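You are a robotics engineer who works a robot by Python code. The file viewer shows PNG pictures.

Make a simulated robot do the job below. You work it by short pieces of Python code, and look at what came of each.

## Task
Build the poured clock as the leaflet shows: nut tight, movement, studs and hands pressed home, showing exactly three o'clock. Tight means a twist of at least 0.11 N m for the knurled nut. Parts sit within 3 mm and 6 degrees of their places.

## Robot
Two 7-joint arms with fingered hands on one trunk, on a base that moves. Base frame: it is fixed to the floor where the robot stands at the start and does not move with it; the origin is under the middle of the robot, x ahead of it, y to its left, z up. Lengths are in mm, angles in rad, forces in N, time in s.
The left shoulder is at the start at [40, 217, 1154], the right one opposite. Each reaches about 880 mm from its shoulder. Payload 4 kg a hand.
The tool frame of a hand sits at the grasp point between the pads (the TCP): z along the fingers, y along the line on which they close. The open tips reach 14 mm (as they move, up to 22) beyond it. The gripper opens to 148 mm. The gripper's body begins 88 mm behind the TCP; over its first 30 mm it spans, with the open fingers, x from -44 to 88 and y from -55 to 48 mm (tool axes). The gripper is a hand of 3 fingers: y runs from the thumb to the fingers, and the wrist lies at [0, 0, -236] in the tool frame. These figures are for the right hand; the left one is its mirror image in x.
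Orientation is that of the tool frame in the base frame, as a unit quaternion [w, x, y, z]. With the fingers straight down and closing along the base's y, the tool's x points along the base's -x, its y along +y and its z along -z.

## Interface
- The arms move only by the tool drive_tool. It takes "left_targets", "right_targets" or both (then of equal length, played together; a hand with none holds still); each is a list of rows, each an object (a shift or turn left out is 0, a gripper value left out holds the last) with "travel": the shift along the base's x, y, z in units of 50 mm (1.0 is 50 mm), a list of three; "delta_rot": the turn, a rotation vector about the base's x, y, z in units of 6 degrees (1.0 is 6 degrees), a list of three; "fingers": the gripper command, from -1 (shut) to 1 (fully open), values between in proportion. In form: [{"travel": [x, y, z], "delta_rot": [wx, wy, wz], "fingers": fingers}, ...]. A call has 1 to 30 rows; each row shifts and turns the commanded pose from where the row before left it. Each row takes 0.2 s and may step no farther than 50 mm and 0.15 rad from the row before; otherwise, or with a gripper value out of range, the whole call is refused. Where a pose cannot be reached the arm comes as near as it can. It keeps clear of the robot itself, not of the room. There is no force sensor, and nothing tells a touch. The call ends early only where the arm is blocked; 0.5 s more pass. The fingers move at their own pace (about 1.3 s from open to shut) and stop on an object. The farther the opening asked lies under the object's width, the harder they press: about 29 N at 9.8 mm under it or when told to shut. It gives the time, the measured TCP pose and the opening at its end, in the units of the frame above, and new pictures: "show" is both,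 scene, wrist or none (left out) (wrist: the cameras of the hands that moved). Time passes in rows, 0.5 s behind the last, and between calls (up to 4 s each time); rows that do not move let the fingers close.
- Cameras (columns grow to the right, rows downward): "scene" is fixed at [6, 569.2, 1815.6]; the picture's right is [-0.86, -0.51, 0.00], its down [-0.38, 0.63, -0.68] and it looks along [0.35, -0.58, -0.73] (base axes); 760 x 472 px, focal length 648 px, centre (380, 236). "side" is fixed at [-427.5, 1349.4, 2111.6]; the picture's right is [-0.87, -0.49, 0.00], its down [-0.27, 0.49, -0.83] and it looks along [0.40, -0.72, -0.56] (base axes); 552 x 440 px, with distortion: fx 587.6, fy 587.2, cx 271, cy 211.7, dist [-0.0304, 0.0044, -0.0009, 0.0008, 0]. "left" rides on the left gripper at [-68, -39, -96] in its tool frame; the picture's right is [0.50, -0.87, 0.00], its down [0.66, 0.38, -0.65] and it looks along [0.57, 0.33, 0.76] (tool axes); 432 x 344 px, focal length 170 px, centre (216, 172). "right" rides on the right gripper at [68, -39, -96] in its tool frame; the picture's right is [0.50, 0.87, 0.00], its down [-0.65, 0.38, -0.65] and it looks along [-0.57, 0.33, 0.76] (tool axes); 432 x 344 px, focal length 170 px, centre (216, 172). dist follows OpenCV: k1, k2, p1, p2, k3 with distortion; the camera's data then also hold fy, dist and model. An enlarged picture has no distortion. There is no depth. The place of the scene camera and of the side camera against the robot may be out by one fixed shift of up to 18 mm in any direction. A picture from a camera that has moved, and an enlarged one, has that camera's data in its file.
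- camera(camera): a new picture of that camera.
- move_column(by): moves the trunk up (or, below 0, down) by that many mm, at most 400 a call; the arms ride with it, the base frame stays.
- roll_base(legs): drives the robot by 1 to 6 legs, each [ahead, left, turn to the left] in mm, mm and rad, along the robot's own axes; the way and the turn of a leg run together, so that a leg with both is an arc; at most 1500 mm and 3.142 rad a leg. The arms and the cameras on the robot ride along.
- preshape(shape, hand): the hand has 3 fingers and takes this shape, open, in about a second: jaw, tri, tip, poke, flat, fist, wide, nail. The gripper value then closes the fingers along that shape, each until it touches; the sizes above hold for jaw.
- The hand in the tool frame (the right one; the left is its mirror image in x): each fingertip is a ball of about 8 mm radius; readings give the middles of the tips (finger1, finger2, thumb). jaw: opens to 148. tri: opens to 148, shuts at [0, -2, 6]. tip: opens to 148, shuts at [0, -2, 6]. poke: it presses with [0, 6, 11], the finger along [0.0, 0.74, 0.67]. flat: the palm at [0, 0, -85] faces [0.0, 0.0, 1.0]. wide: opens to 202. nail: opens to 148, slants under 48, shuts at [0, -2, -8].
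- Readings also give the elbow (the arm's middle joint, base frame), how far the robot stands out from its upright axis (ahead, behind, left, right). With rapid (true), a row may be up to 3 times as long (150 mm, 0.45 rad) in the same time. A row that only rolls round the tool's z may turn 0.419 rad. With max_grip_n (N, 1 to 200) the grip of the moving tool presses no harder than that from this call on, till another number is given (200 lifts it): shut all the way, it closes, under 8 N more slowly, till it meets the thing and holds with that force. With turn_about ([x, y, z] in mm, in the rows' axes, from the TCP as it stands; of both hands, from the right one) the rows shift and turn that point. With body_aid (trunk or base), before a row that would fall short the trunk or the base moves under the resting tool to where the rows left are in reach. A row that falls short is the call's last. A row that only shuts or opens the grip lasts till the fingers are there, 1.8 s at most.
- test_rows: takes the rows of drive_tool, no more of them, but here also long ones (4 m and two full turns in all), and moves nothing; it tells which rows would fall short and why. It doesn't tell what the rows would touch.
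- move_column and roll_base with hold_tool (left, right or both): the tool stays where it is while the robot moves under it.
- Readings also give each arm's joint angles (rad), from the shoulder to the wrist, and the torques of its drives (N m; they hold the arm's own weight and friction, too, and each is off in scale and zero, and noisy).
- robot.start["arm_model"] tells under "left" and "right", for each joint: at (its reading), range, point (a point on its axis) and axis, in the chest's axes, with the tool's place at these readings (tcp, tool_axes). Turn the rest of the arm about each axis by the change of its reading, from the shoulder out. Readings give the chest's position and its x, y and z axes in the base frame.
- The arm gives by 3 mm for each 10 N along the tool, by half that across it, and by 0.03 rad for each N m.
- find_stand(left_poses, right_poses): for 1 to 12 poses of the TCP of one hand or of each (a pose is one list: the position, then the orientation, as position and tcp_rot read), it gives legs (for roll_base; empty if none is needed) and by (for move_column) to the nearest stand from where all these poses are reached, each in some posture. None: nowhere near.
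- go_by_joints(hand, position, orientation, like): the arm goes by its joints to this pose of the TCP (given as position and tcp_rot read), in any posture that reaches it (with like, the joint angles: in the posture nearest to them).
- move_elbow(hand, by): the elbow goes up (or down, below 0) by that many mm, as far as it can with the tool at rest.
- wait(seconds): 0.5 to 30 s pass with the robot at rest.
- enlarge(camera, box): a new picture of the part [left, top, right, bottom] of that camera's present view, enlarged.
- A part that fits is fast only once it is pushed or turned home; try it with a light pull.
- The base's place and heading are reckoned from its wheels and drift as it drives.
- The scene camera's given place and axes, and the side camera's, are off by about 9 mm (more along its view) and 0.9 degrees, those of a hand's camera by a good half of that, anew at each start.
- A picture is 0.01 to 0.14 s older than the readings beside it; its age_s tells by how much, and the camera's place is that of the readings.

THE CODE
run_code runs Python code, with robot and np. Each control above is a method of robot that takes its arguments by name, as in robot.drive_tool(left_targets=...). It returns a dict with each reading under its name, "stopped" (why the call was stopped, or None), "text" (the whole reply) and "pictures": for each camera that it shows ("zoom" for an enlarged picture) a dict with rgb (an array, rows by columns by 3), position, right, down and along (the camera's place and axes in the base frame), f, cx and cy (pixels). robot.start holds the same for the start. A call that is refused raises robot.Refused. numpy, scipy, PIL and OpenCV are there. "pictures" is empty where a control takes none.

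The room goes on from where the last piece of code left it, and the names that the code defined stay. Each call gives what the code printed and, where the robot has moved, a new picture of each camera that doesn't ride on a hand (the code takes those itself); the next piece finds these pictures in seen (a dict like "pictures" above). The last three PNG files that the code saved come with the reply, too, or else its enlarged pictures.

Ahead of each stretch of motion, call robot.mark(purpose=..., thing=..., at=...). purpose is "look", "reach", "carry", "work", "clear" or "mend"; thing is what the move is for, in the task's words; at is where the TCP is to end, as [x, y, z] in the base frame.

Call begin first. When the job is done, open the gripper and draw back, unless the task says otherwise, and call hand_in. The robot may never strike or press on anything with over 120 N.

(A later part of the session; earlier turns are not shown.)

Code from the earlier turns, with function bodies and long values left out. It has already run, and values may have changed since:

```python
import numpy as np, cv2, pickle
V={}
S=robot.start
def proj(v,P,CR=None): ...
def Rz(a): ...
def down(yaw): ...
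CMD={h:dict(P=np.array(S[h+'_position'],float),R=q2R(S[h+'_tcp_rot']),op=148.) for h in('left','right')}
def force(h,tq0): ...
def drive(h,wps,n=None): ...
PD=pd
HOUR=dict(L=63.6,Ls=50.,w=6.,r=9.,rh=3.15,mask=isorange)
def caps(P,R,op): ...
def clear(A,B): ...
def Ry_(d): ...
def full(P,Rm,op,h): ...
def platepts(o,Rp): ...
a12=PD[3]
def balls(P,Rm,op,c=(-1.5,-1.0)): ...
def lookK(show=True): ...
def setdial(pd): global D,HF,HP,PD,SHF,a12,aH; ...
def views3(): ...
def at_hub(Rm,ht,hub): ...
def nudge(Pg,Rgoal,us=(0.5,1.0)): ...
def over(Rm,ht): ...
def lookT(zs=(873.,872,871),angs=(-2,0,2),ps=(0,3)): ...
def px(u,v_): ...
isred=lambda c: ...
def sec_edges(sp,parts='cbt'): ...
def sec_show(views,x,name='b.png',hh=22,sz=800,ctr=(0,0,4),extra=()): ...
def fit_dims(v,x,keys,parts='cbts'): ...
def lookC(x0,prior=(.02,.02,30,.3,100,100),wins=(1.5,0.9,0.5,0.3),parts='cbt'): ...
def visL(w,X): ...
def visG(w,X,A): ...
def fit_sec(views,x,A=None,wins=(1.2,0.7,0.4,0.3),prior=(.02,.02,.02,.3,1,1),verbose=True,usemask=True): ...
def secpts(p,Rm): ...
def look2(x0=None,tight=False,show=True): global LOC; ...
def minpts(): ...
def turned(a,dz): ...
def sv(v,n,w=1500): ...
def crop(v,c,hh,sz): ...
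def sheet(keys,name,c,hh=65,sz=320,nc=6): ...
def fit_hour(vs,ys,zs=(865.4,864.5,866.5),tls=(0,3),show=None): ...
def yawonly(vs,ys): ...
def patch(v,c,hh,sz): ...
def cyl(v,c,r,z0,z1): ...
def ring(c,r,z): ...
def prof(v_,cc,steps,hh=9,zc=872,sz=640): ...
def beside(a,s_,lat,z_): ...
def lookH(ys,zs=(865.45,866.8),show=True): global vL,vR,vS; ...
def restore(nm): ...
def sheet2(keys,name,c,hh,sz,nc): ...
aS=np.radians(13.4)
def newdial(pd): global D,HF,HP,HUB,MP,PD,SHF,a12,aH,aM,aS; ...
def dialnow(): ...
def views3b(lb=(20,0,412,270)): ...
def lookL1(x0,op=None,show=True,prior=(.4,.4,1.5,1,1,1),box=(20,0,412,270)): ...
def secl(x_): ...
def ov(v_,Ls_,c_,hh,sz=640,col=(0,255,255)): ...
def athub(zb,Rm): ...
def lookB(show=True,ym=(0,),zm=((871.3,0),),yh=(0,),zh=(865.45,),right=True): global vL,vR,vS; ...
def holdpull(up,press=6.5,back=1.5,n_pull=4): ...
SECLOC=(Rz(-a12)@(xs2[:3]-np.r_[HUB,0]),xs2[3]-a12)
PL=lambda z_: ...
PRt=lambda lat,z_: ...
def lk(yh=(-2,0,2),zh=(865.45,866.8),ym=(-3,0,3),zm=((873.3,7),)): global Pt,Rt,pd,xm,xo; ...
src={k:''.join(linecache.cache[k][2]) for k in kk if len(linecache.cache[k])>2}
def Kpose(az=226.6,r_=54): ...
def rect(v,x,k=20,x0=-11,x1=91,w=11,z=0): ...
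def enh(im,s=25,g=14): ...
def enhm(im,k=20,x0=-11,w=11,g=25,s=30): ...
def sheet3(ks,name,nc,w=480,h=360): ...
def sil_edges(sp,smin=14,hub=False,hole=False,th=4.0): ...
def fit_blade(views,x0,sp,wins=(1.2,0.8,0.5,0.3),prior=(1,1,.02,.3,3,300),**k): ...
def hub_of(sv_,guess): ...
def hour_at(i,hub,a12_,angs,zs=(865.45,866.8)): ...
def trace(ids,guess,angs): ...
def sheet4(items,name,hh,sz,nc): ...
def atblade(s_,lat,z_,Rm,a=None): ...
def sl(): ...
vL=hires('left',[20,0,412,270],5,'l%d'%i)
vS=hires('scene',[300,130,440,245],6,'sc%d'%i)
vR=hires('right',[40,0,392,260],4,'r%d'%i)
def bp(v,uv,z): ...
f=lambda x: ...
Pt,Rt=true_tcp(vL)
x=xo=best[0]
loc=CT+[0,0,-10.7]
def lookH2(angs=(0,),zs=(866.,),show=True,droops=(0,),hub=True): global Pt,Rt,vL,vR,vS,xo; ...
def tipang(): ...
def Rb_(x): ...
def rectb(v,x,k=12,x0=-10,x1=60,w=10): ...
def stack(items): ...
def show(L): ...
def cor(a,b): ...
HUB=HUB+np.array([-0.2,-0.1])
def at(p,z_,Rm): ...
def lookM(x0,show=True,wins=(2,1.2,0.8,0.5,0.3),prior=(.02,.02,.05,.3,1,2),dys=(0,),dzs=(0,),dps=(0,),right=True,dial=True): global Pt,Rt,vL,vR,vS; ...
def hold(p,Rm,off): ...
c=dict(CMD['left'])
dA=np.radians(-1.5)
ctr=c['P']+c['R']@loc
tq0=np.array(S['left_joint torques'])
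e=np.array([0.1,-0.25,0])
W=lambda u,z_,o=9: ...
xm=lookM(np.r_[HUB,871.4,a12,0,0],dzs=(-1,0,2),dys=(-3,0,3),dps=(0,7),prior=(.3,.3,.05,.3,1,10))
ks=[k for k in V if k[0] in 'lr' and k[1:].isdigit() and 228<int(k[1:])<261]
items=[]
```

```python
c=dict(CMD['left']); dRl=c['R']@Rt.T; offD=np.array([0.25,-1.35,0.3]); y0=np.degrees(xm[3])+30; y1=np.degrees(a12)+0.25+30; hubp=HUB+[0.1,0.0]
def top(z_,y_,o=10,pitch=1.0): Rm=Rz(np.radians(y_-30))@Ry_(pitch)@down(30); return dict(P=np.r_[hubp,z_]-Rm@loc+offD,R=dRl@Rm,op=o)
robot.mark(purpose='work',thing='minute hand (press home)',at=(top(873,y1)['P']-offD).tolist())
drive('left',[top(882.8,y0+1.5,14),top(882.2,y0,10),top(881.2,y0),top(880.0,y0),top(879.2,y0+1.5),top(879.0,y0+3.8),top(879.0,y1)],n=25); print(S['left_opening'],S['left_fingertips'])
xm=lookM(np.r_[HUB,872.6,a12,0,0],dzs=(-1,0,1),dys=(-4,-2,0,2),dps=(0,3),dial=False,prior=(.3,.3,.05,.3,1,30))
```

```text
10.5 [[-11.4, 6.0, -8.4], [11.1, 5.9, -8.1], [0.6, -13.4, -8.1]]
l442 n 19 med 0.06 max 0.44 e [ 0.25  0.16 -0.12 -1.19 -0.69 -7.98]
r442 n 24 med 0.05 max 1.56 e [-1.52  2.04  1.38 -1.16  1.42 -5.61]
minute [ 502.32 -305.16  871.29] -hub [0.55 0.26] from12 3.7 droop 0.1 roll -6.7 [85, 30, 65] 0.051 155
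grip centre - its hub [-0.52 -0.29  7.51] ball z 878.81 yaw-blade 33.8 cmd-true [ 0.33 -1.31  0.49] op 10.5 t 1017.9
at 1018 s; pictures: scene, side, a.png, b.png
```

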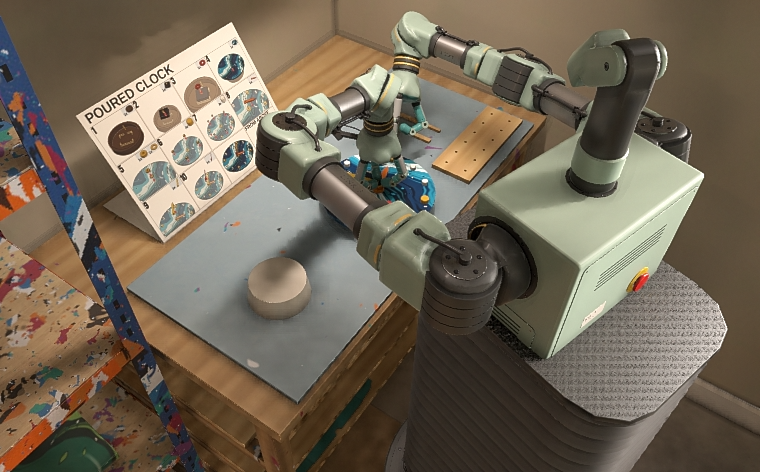

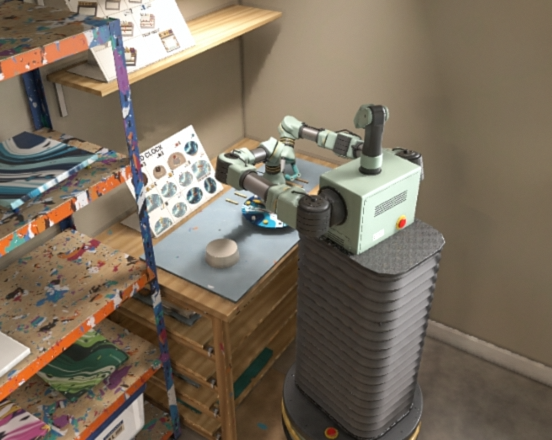

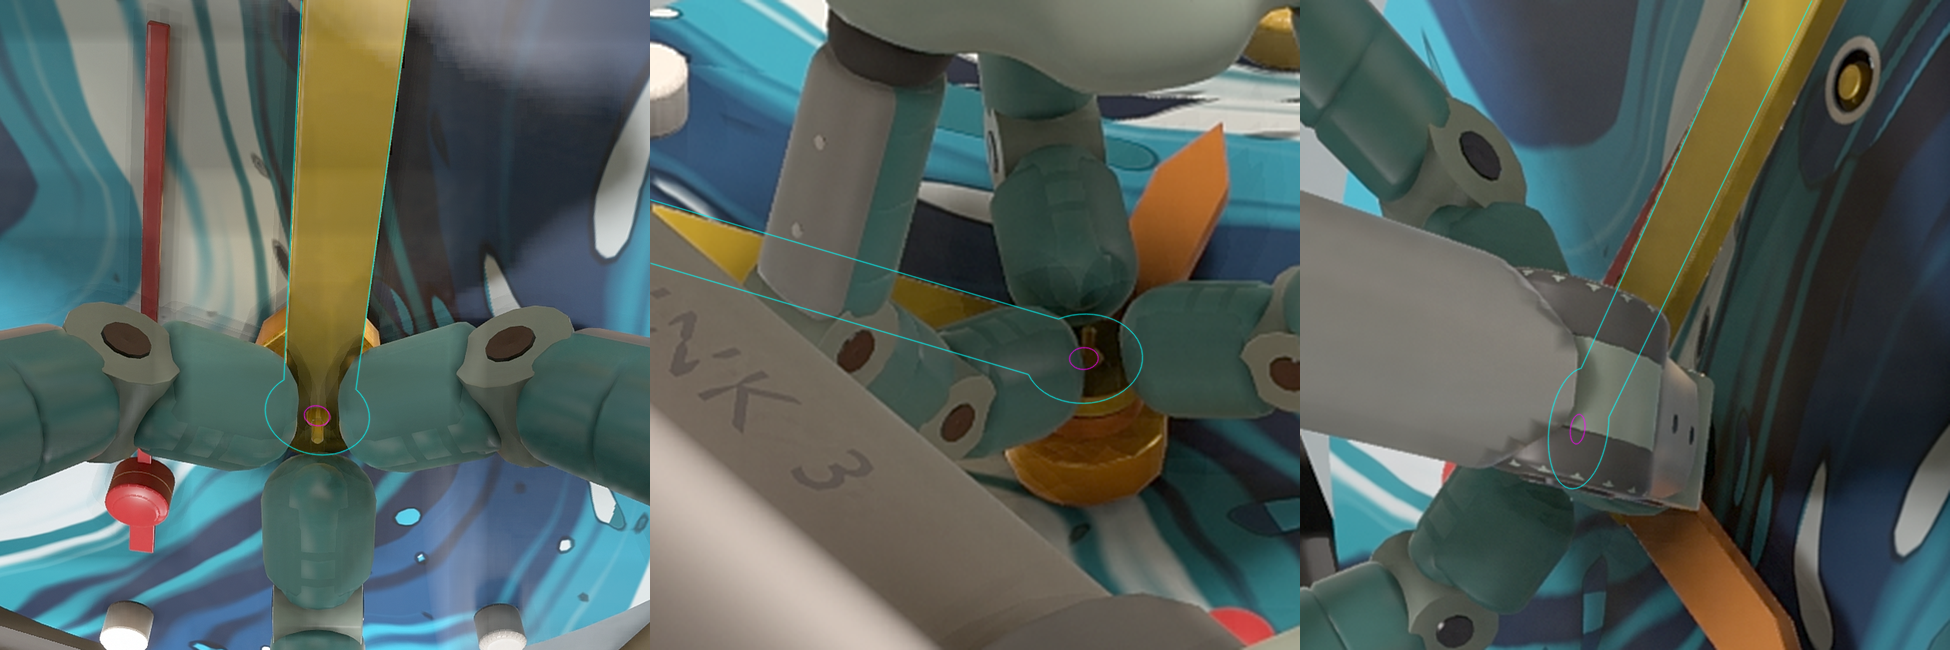

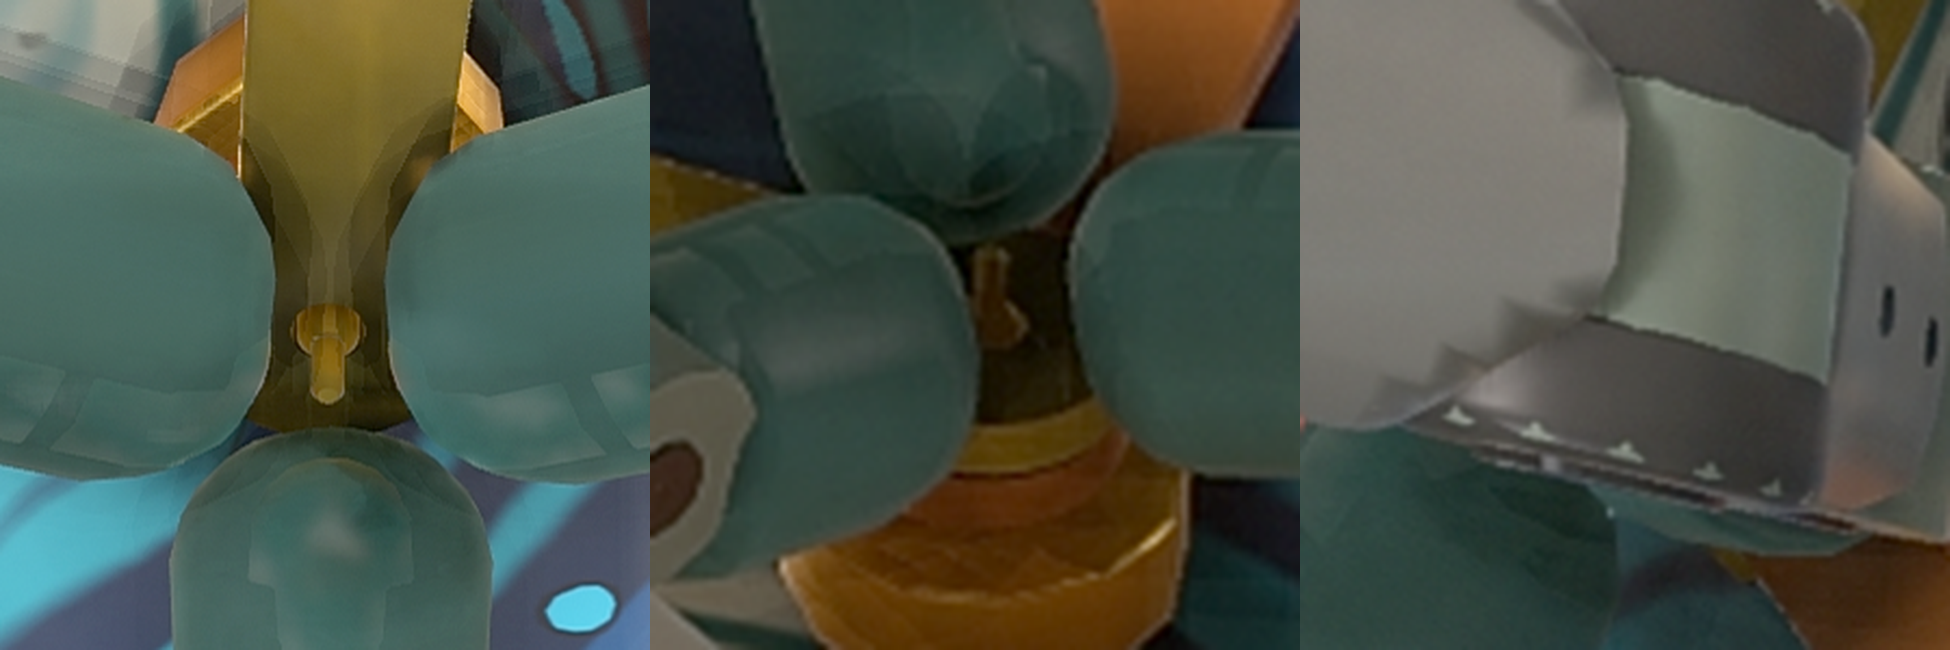

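```python
robot.mark(purpose='work',thing='minute hand',at=(Pt+[0,0,3]).tolist())
drive('left',[top(880.5,y1),top(882,y1,13),top(882.5,y1,22)])
xm=lookM(np.r_[HUB,871.4,a12-np.radians(3.7),0,0],dzs=(0,2),dys=(-2,0,2),dps=(0,7),prior=(.3,.3,.05,.3,1,30))
aH=a12-np.radians(88.4); x,n,m,g=fit_blade([vL,vS,vR],np.r_[HUB,865.45,aH,0,0],HOUR); print('hour',(x[:2]-HUB).round(2),x[2].round(2),np.degrees(a12-x[3]).round(1),n,g)
```

```text
scene: moved [ 0.03 -0.02] 0.25 deg [9]
l444 n 22 med 0.07 max 0.61 e [-0.24 -1.21  1.16  0.27 -0.32 -5.28]
r444 n 24 med 0.05 max 1.59 e [-1.53  2.03  1.35 -0.92  1.67 -5.71]
minute [ 501.94 -305.27  871.57] -hub [0.17 0.14] from12 3.6 droop 0.1 roll -3.5 [128, 56, 55] 0.054 196
grip centre - its hub [ 0.02 -0.38 10.37] ball z 881.94 yaw-blade 33.9 cmd-true [ 0.18 -1.12  0.86] op 21.2 t 1018.8
hour [0.06 0.45] 865.68 91.0 [0, 39, 34] 60
at 1019 s; pictures: scene, side, a.png, b.png
```

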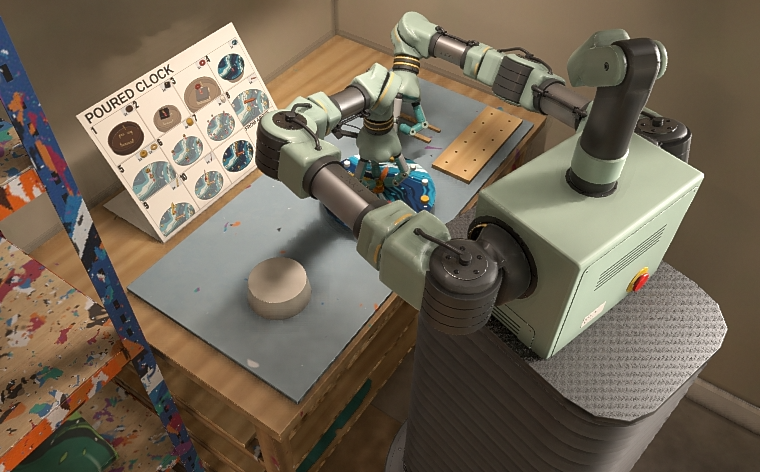

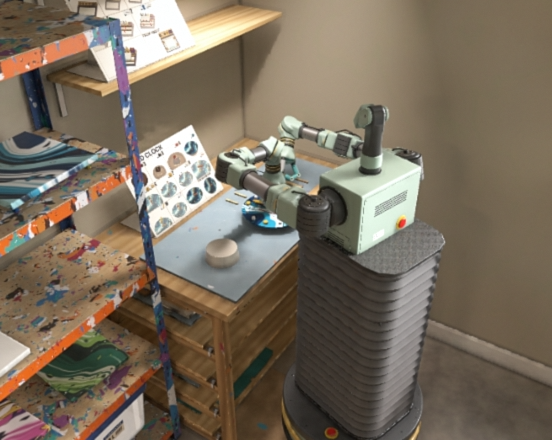

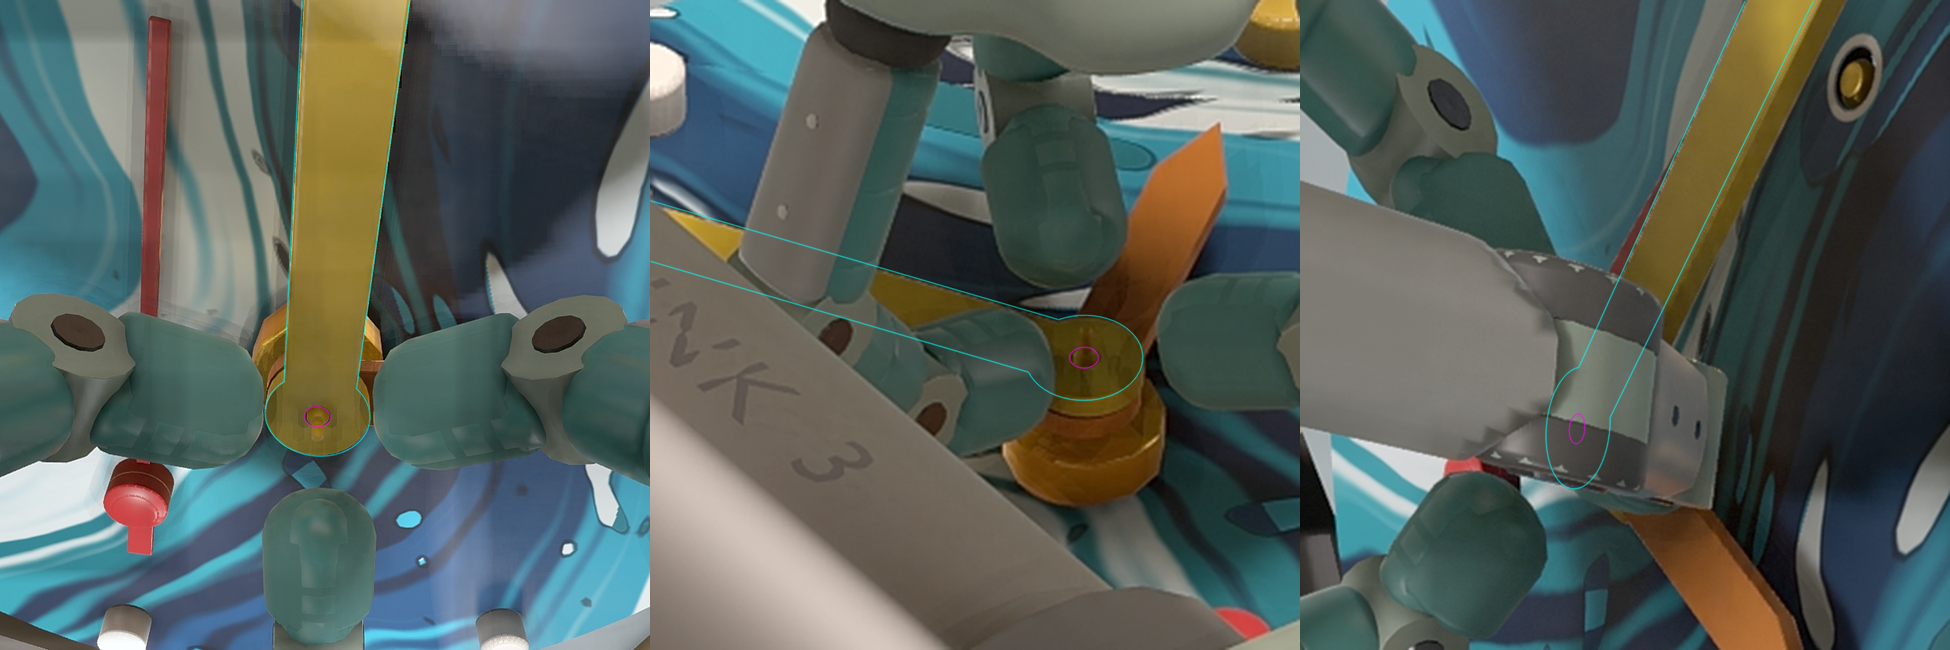

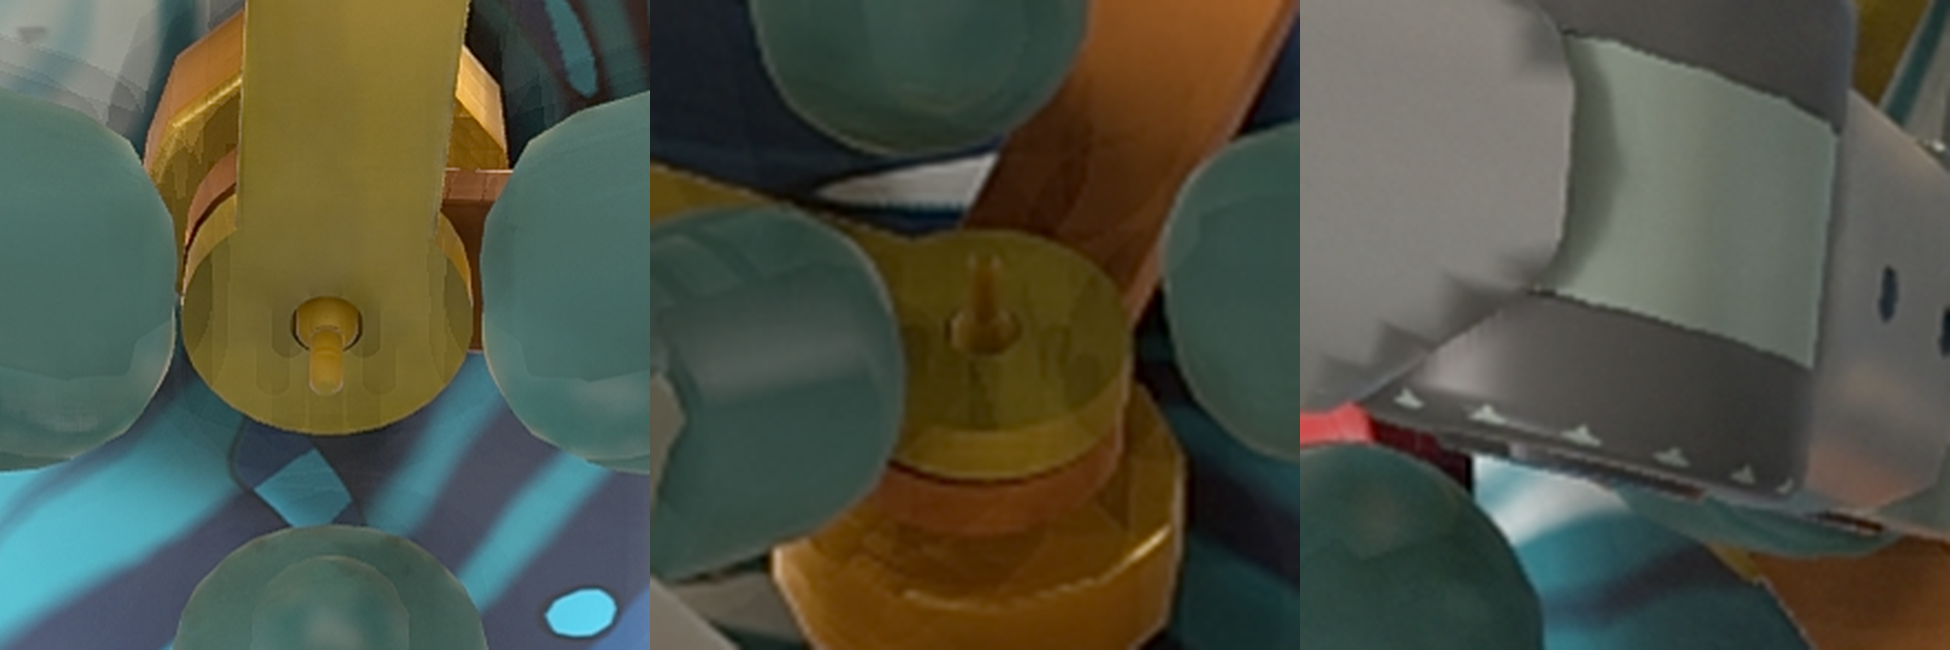

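```python
import inspect
import re
def finddef(name):
    out=[]
    for k,v_ in src.items():
        if re.search(r'def '+name+r'\(',v_): out.append(k)
    return out
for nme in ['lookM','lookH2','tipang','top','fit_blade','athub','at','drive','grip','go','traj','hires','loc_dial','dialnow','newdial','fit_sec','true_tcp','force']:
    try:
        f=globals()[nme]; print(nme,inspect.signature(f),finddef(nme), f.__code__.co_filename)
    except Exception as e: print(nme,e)
print(CMD['left'],CMD['right'])
print(xm, PD, HUB, aH, aS, SECLOC)
r=robot.enlarge(camera='scene',box=[380,170,500,245]); print(r.keys())
```

```text
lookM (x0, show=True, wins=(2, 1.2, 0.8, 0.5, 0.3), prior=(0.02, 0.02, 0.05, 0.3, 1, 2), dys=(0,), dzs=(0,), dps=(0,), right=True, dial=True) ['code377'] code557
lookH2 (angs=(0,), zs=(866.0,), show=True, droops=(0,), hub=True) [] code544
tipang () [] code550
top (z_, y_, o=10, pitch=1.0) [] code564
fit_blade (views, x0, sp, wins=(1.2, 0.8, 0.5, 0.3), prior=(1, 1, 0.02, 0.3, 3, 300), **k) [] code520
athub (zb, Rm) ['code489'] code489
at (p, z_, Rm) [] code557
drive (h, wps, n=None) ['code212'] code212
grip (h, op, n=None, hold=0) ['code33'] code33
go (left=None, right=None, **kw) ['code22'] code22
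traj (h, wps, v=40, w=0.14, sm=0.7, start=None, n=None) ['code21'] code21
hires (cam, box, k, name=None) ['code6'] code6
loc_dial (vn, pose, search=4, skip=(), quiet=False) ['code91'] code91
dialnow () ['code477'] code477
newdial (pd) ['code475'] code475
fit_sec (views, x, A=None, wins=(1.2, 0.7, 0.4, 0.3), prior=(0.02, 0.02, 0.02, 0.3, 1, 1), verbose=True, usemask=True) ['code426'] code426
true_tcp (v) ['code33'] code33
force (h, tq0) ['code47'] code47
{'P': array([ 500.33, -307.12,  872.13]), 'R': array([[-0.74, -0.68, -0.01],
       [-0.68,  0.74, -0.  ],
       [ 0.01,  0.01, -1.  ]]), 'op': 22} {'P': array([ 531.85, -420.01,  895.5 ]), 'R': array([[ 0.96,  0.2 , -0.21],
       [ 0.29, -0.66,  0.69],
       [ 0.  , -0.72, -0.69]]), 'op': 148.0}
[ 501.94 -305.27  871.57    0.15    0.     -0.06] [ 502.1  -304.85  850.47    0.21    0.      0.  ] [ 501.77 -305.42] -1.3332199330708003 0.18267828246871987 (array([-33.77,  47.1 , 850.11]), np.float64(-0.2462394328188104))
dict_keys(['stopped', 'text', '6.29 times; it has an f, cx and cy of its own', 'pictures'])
at 1019 s; pictures: 13098_zoom.png
```

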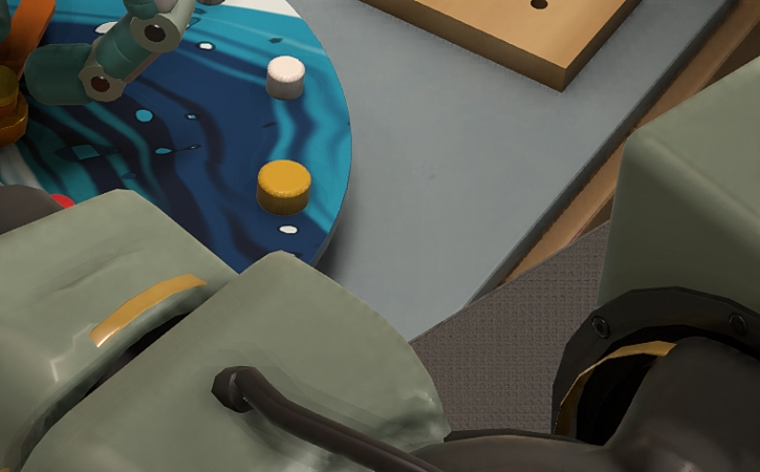

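```python
x=lookM(xm.copy())
print(x)
from PIL import Image
r=robot.camera(camera='left'); Image.fromarray(r['pictures']['left']['rgb']).resize((1296,1032),Image.LANCZOS).save('b.png')
r=robot.camera(camera='right'); Image.fromarray(r['pictures']['right']['rgb']).resize((1296,1032),Image.LANCZOS).save('c.png')
```

```text
scene: moved [ 0.03 -0.02] 0.24 deg [9]
l446 n 22 med 0.07 max 0.61 e [-0.25 -1.21  1.16  0.27 -0.35 -5.27]
r446 n 24 med 0.05 max 1.59 e [-1.53  2.03  1.36 -0.97  1.67 -5.72]
minute [ 501.93 -305.28  871.55] -hub [0.15 0.14] from12 3.6 droop 0.1 roll -3.5 [128, 56, 56] 0.056 194
grip centre - its hub [ 0.03 -0.38 10.38] ball z 881.94 yaw-blade 33.9 cmd-true [ 0.19 -1.12  0.86] op 21.2 t 1018.8
[ 501.93 -305.28  871.55    0.15    0.     -0.06]
at 1019 s; pictures: a.png, b.png, c.png
```

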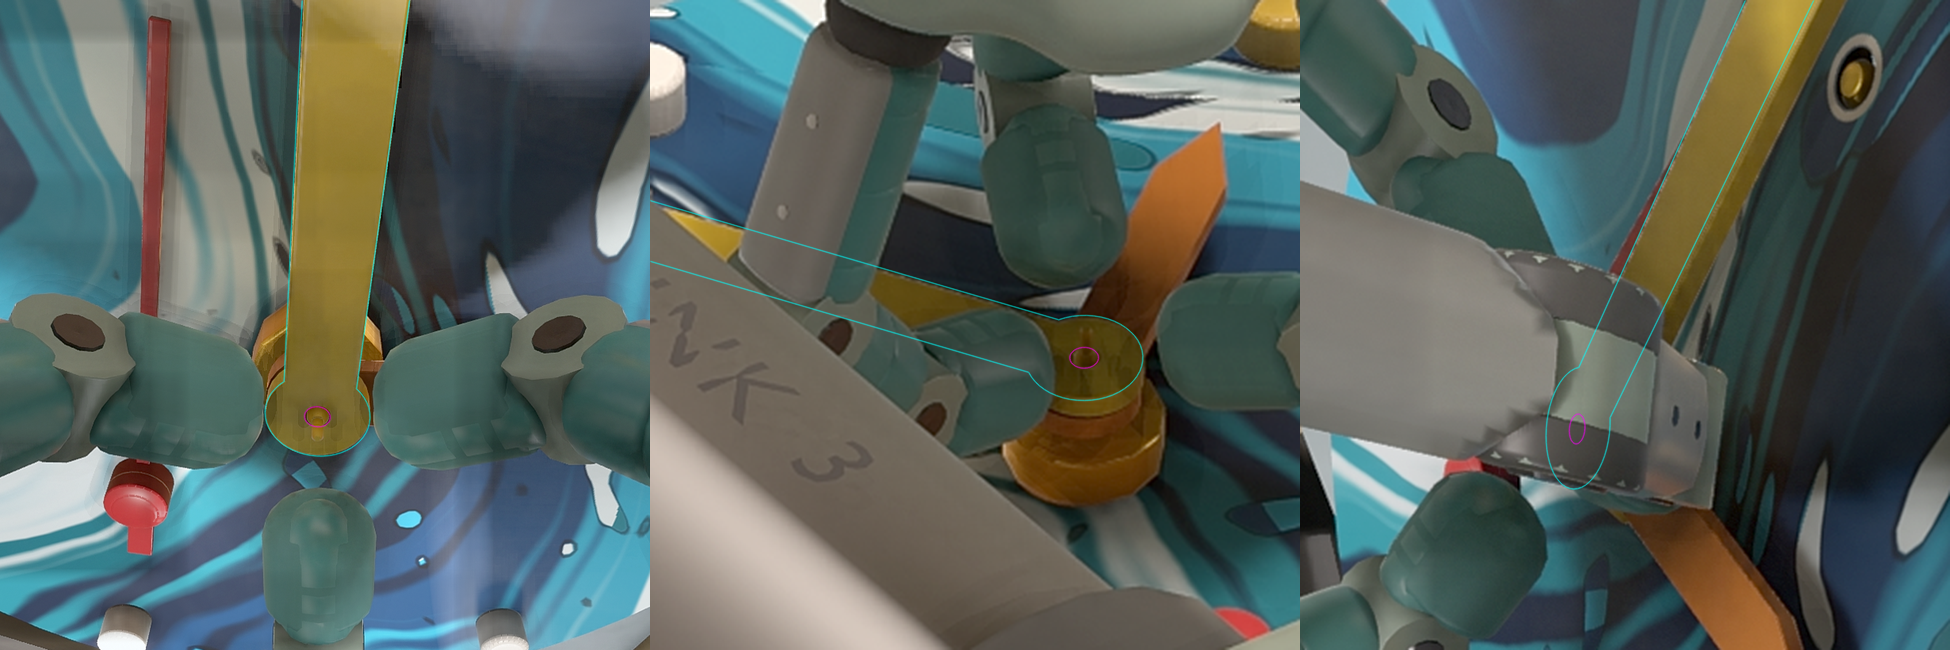

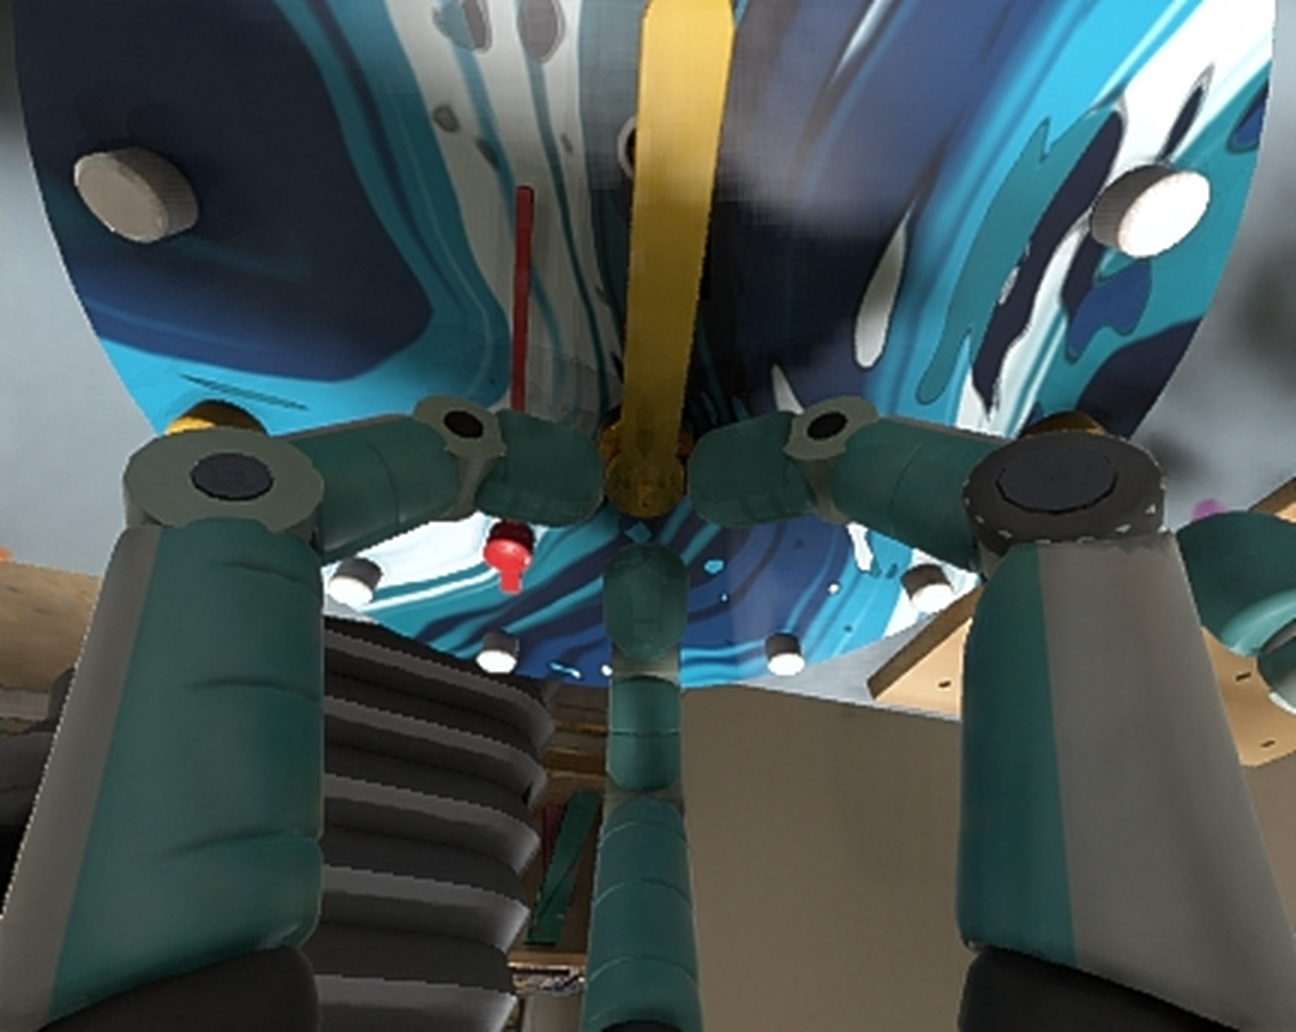

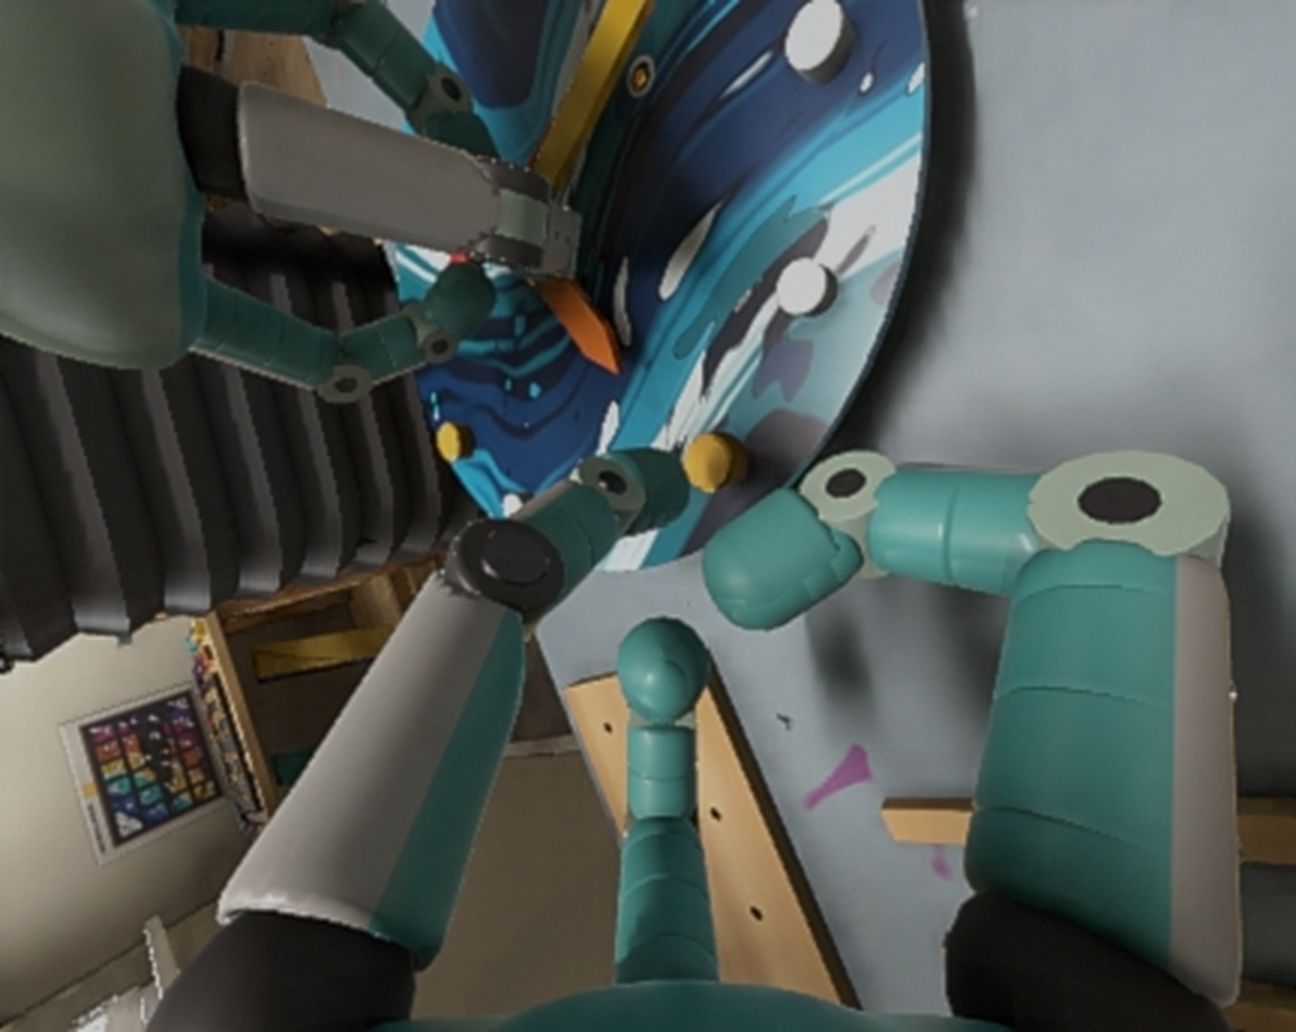

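```python
print(src['code489'][:900])
print(top(874,40)); print(at(HUB,874,CMD['left']['R']))
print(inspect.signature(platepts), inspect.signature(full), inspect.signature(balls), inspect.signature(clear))
print(src['code212'][:700]); 
i=src['code33'].find('def grip'); print(src['code33'][i:i+500])
i=src['code22'].find('def go'); print(src['code22'][i:i+1600])
i=src['code47'].find('def force'); print(src['code47'][i:i+800])
print(S['left_fingertips'],S['left_opening'])
```

```text
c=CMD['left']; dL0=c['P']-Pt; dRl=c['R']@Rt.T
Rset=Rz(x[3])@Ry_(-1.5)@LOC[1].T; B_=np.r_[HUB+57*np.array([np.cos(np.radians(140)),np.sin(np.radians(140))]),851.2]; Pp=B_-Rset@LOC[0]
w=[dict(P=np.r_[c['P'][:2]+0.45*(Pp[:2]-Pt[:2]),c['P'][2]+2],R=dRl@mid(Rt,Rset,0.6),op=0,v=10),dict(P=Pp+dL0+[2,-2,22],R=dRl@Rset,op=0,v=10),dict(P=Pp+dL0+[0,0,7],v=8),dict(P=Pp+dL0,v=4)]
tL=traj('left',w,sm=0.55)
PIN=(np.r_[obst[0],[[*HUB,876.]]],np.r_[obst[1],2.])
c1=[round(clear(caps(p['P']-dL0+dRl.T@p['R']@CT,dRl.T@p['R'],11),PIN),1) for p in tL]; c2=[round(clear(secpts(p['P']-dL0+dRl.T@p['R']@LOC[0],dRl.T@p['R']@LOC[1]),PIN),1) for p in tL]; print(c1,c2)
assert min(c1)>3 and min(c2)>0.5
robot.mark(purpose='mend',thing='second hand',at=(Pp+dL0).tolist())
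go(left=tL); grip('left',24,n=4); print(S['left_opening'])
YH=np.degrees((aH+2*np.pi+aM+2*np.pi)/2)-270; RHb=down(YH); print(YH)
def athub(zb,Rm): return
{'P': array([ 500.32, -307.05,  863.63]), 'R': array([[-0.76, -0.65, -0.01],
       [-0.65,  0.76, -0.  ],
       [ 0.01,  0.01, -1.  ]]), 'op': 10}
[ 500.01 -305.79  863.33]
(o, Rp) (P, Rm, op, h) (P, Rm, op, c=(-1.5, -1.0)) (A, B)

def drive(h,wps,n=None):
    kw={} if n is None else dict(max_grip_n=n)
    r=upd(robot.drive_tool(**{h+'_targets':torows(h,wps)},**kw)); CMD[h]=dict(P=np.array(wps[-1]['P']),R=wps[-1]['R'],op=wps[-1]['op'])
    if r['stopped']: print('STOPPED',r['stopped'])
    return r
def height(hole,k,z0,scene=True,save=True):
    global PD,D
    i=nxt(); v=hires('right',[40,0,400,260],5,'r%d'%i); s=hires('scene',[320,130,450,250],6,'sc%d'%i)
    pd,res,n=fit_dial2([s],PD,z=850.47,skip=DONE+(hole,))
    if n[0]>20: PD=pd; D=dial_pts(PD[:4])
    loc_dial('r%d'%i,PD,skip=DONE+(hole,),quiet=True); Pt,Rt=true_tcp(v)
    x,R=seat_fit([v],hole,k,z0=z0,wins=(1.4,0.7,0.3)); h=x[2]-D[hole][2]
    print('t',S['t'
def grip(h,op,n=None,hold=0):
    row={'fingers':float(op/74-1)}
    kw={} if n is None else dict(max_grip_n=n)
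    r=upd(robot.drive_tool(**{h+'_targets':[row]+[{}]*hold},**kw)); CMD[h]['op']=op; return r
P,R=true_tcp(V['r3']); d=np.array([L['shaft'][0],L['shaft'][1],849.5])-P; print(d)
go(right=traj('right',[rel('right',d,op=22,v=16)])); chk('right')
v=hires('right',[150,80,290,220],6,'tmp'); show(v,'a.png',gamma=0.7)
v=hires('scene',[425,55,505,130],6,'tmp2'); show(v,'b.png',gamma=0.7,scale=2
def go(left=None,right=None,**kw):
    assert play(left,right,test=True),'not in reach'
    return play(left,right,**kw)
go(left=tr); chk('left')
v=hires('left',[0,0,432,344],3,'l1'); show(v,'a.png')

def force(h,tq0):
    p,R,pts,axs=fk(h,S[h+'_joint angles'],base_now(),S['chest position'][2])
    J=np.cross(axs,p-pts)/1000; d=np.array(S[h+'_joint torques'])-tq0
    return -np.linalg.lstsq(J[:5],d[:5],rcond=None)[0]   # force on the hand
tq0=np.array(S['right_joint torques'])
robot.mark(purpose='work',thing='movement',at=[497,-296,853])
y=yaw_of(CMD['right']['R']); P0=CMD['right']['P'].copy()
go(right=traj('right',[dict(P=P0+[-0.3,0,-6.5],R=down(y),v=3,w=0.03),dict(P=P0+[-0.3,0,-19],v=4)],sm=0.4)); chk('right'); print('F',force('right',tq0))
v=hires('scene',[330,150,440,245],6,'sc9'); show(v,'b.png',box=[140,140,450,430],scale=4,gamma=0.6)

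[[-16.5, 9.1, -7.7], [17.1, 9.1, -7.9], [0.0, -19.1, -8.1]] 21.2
at 1019 s; pictures: none, as the robot has not moved
```

```python
lookH2(angs=(-2,0,2),zs=(865.45,))
print(xo); print(tipang())
```

```text
scene: moved [ 0.03 -0.01] 0.24 deg [9]
l448 n 22 med 0.08 max 0.61 e [-0.22 -1.17  1.13  0.01 -0.21 -5.24]
r448 n 24 med 0.05 max 1.59 e [-1.53  2.03  1.38 -1.03  1.59 -5.68]
hour xy [-0.02  0.33] z 866.42 z40 866.44 from12 90.9 droop -0.02 [14, 52, 25] 0.067 70
grip centre - hub [ 0.19 -0.22] z 881.92 yaw 42.2 cmd-true [ 0.18 -1.14  0.88] op 21.2 t 1018.8
[ 501.75 -305.08  866.42   -1.38   -0.     -0.  ]
90.87040031161199
at 1019 s; pictures: a.png, b.png
```

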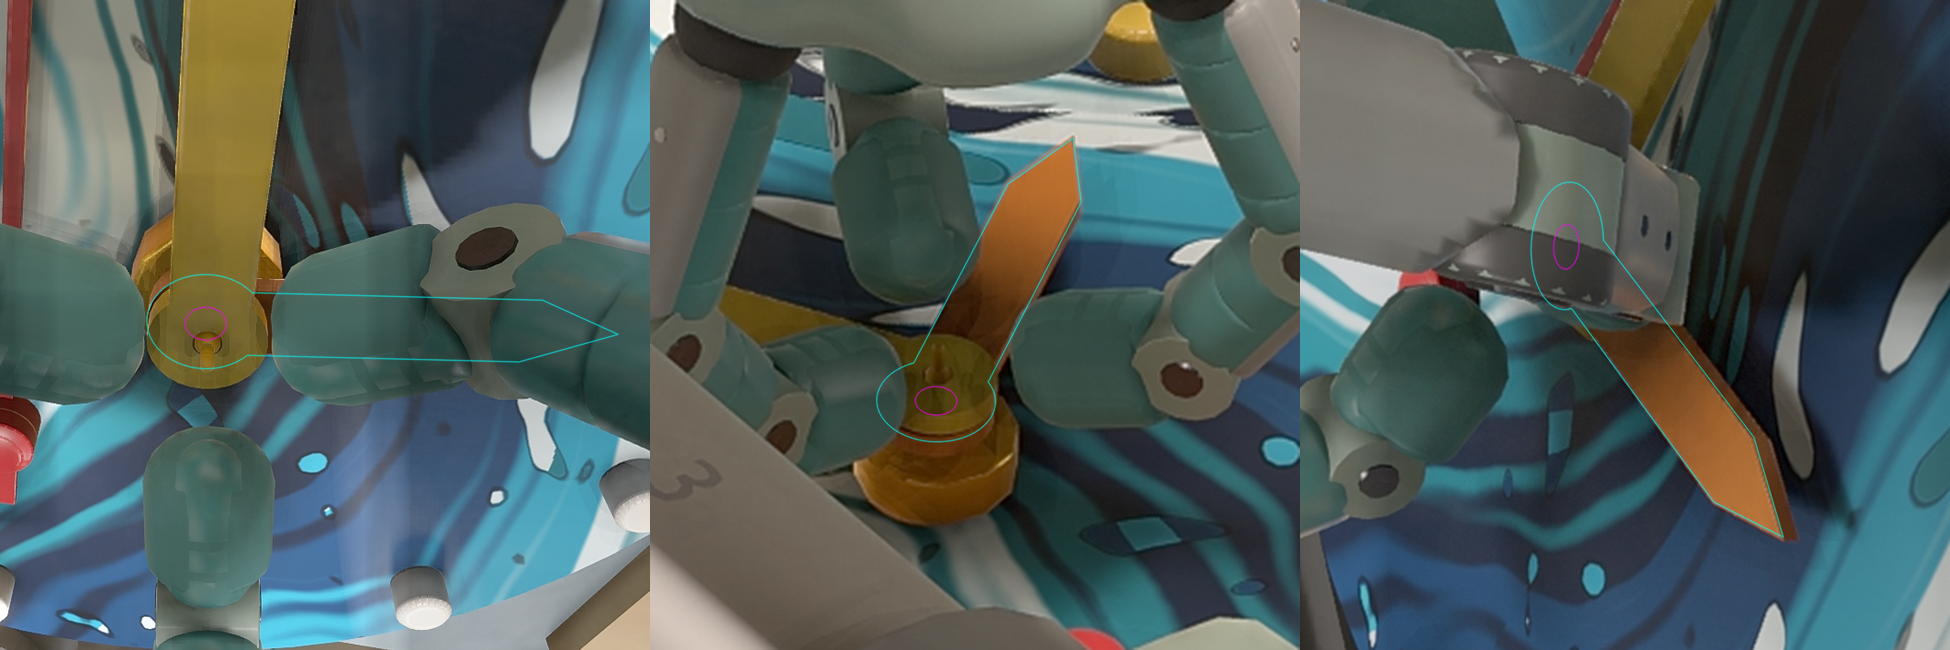

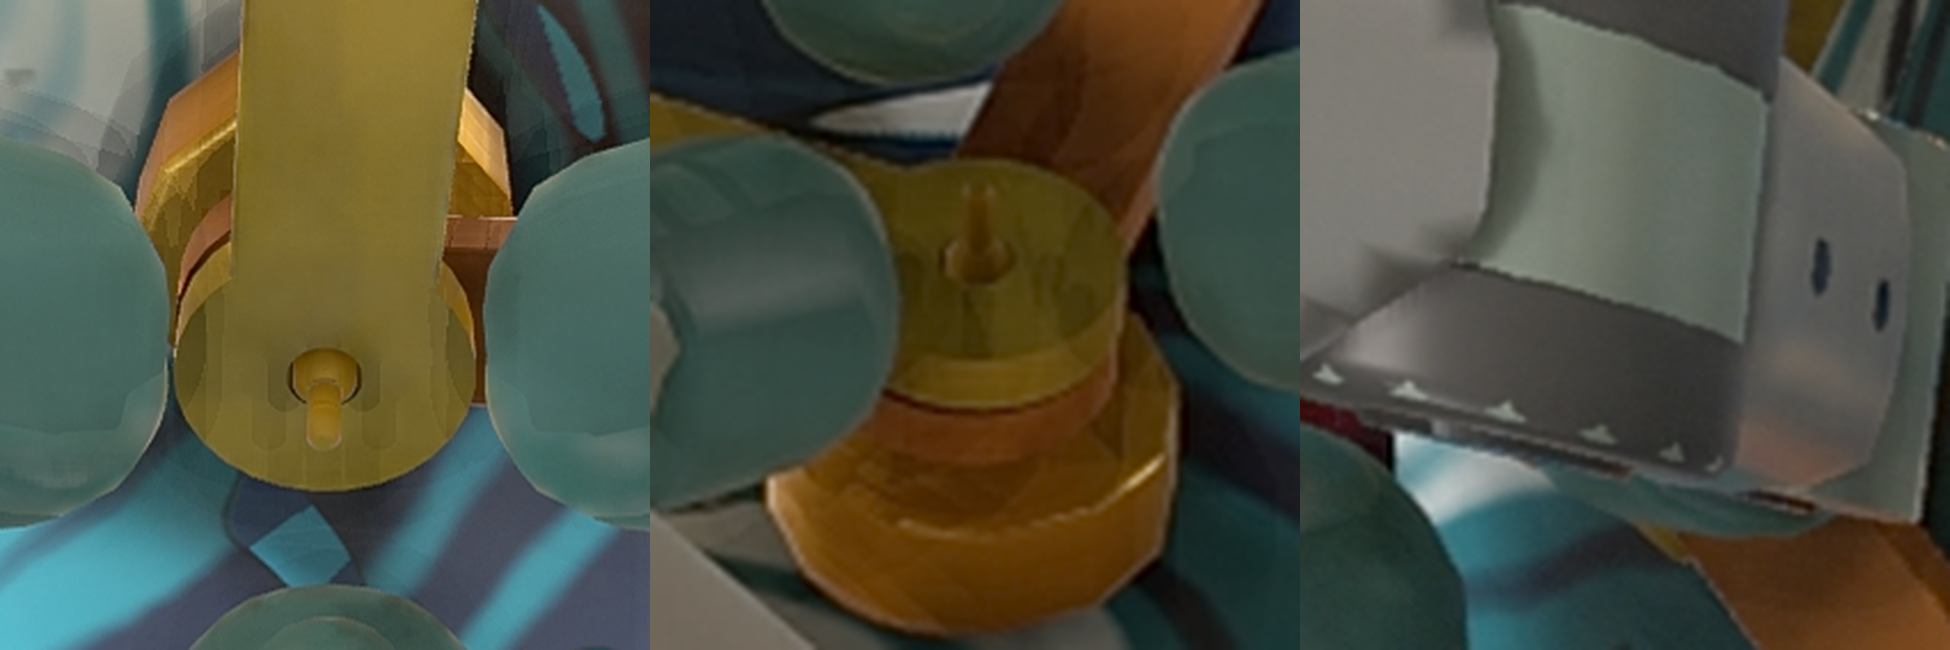

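```python
for o in (10,14,17,19,21,24,28):
    b=balls(np.zeros(3),np.eye(3),o); print(o,np.round(b[0],1).tolist(),b[1])
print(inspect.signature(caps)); 
for k in finddef('balls')+finddef('caps')+finddef('platepts')+finddef('full'):
    s_=src[k]
    for nm in ('def balls','def caps','def platepts','def full'):
        i=s_.find(nm)
        if i>=0: print(k,s_[i:i+700]); print('..')
import dis
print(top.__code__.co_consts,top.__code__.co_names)
```

```text
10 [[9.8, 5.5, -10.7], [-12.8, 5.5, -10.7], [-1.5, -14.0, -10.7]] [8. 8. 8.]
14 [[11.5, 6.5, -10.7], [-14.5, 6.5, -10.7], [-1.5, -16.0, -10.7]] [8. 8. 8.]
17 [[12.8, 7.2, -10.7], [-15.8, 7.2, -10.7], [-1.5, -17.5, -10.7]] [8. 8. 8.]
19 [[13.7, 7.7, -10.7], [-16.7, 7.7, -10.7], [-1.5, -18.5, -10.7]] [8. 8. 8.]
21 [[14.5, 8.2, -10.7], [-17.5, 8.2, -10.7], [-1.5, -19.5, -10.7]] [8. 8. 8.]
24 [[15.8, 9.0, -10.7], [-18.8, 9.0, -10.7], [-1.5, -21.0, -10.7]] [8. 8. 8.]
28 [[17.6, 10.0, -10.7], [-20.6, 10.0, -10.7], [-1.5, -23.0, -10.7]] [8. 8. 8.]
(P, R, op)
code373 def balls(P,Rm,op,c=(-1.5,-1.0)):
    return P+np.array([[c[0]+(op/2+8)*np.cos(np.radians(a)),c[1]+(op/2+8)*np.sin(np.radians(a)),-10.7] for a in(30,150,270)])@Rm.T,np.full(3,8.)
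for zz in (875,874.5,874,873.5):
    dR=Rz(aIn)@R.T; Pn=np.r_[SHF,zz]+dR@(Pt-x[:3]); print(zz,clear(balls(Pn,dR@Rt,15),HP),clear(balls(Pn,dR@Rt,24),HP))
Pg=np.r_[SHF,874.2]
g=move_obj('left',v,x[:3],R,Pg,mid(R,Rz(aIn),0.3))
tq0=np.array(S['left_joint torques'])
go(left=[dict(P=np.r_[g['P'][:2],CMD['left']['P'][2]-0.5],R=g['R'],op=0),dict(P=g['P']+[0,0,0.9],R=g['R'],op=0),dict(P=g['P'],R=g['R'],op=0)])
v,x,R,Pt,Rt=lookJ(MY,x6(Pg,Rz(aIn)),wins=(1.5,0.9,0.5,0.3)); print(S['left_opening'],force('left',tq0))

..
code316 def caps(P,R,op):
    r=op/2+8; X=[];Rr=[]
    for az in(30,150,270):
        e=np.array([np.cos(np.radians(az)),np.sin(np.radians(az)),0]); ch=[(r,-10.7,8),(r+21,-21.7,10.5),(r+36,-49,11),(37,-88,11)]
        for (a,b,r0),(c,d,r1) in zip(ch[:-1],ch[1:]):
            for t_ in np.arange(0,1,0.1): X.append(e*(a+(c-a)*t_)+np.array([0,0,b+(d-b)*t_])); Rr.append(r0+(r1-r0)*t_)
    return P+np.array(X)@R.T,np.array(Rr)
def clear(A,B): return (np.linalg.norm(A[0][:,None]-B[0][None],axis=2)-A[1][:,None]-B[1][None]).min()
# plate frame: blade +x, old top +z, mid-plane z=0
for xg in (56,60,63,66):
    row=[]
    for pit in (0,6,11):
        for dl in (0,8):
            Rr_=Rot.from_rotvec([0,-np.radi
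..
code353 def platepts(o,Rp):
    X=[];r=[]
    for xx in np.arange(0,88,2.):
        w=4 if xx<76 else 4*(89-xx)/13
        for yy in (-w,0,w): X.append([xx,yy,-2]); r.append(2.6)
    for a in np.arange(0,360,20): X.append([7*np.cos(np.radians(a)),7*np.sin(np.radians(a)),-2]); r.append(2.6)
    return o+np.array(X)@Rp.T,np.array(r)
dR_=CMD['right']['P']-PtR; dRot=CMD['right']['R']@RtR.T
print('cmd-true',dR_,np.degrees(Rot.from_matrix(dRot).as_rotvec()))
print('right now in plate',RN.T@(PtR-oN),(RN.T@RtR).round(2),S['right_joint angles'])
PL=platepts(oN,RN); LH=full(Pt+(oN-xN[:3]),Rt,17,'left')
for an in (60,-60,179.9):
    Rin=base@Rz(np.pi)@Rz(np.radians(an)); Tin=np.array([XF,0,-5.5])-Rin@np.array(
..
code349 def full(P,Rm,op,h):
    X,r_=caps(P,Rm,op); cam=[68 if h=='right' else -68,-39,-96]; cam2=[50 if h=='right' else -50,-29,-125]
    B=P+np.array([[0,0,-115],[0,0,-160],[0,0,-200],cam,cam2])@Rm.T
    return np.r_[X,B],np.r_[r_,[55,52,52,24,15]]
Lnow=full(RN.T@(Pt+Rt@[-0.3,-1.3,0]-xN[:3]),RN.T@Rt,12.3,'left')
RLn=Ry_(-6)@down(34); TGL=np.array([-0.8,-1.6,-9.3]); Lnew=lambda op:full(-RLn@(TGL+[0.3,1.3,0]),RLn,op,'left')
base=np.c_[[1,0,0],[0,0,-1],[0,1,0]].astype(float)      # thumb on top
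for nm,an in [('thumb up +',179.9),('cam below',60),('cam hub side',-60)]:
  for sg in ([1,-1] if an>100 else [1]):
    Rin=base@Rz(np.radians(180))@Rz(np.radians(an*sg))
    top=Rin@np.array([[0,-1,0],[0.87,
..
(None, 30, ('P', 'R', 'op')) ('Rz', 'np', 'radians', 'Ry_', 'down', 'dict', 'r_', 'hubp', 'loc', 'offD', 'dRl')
at 1019 s; pictures: none, as the robot has not moved
```

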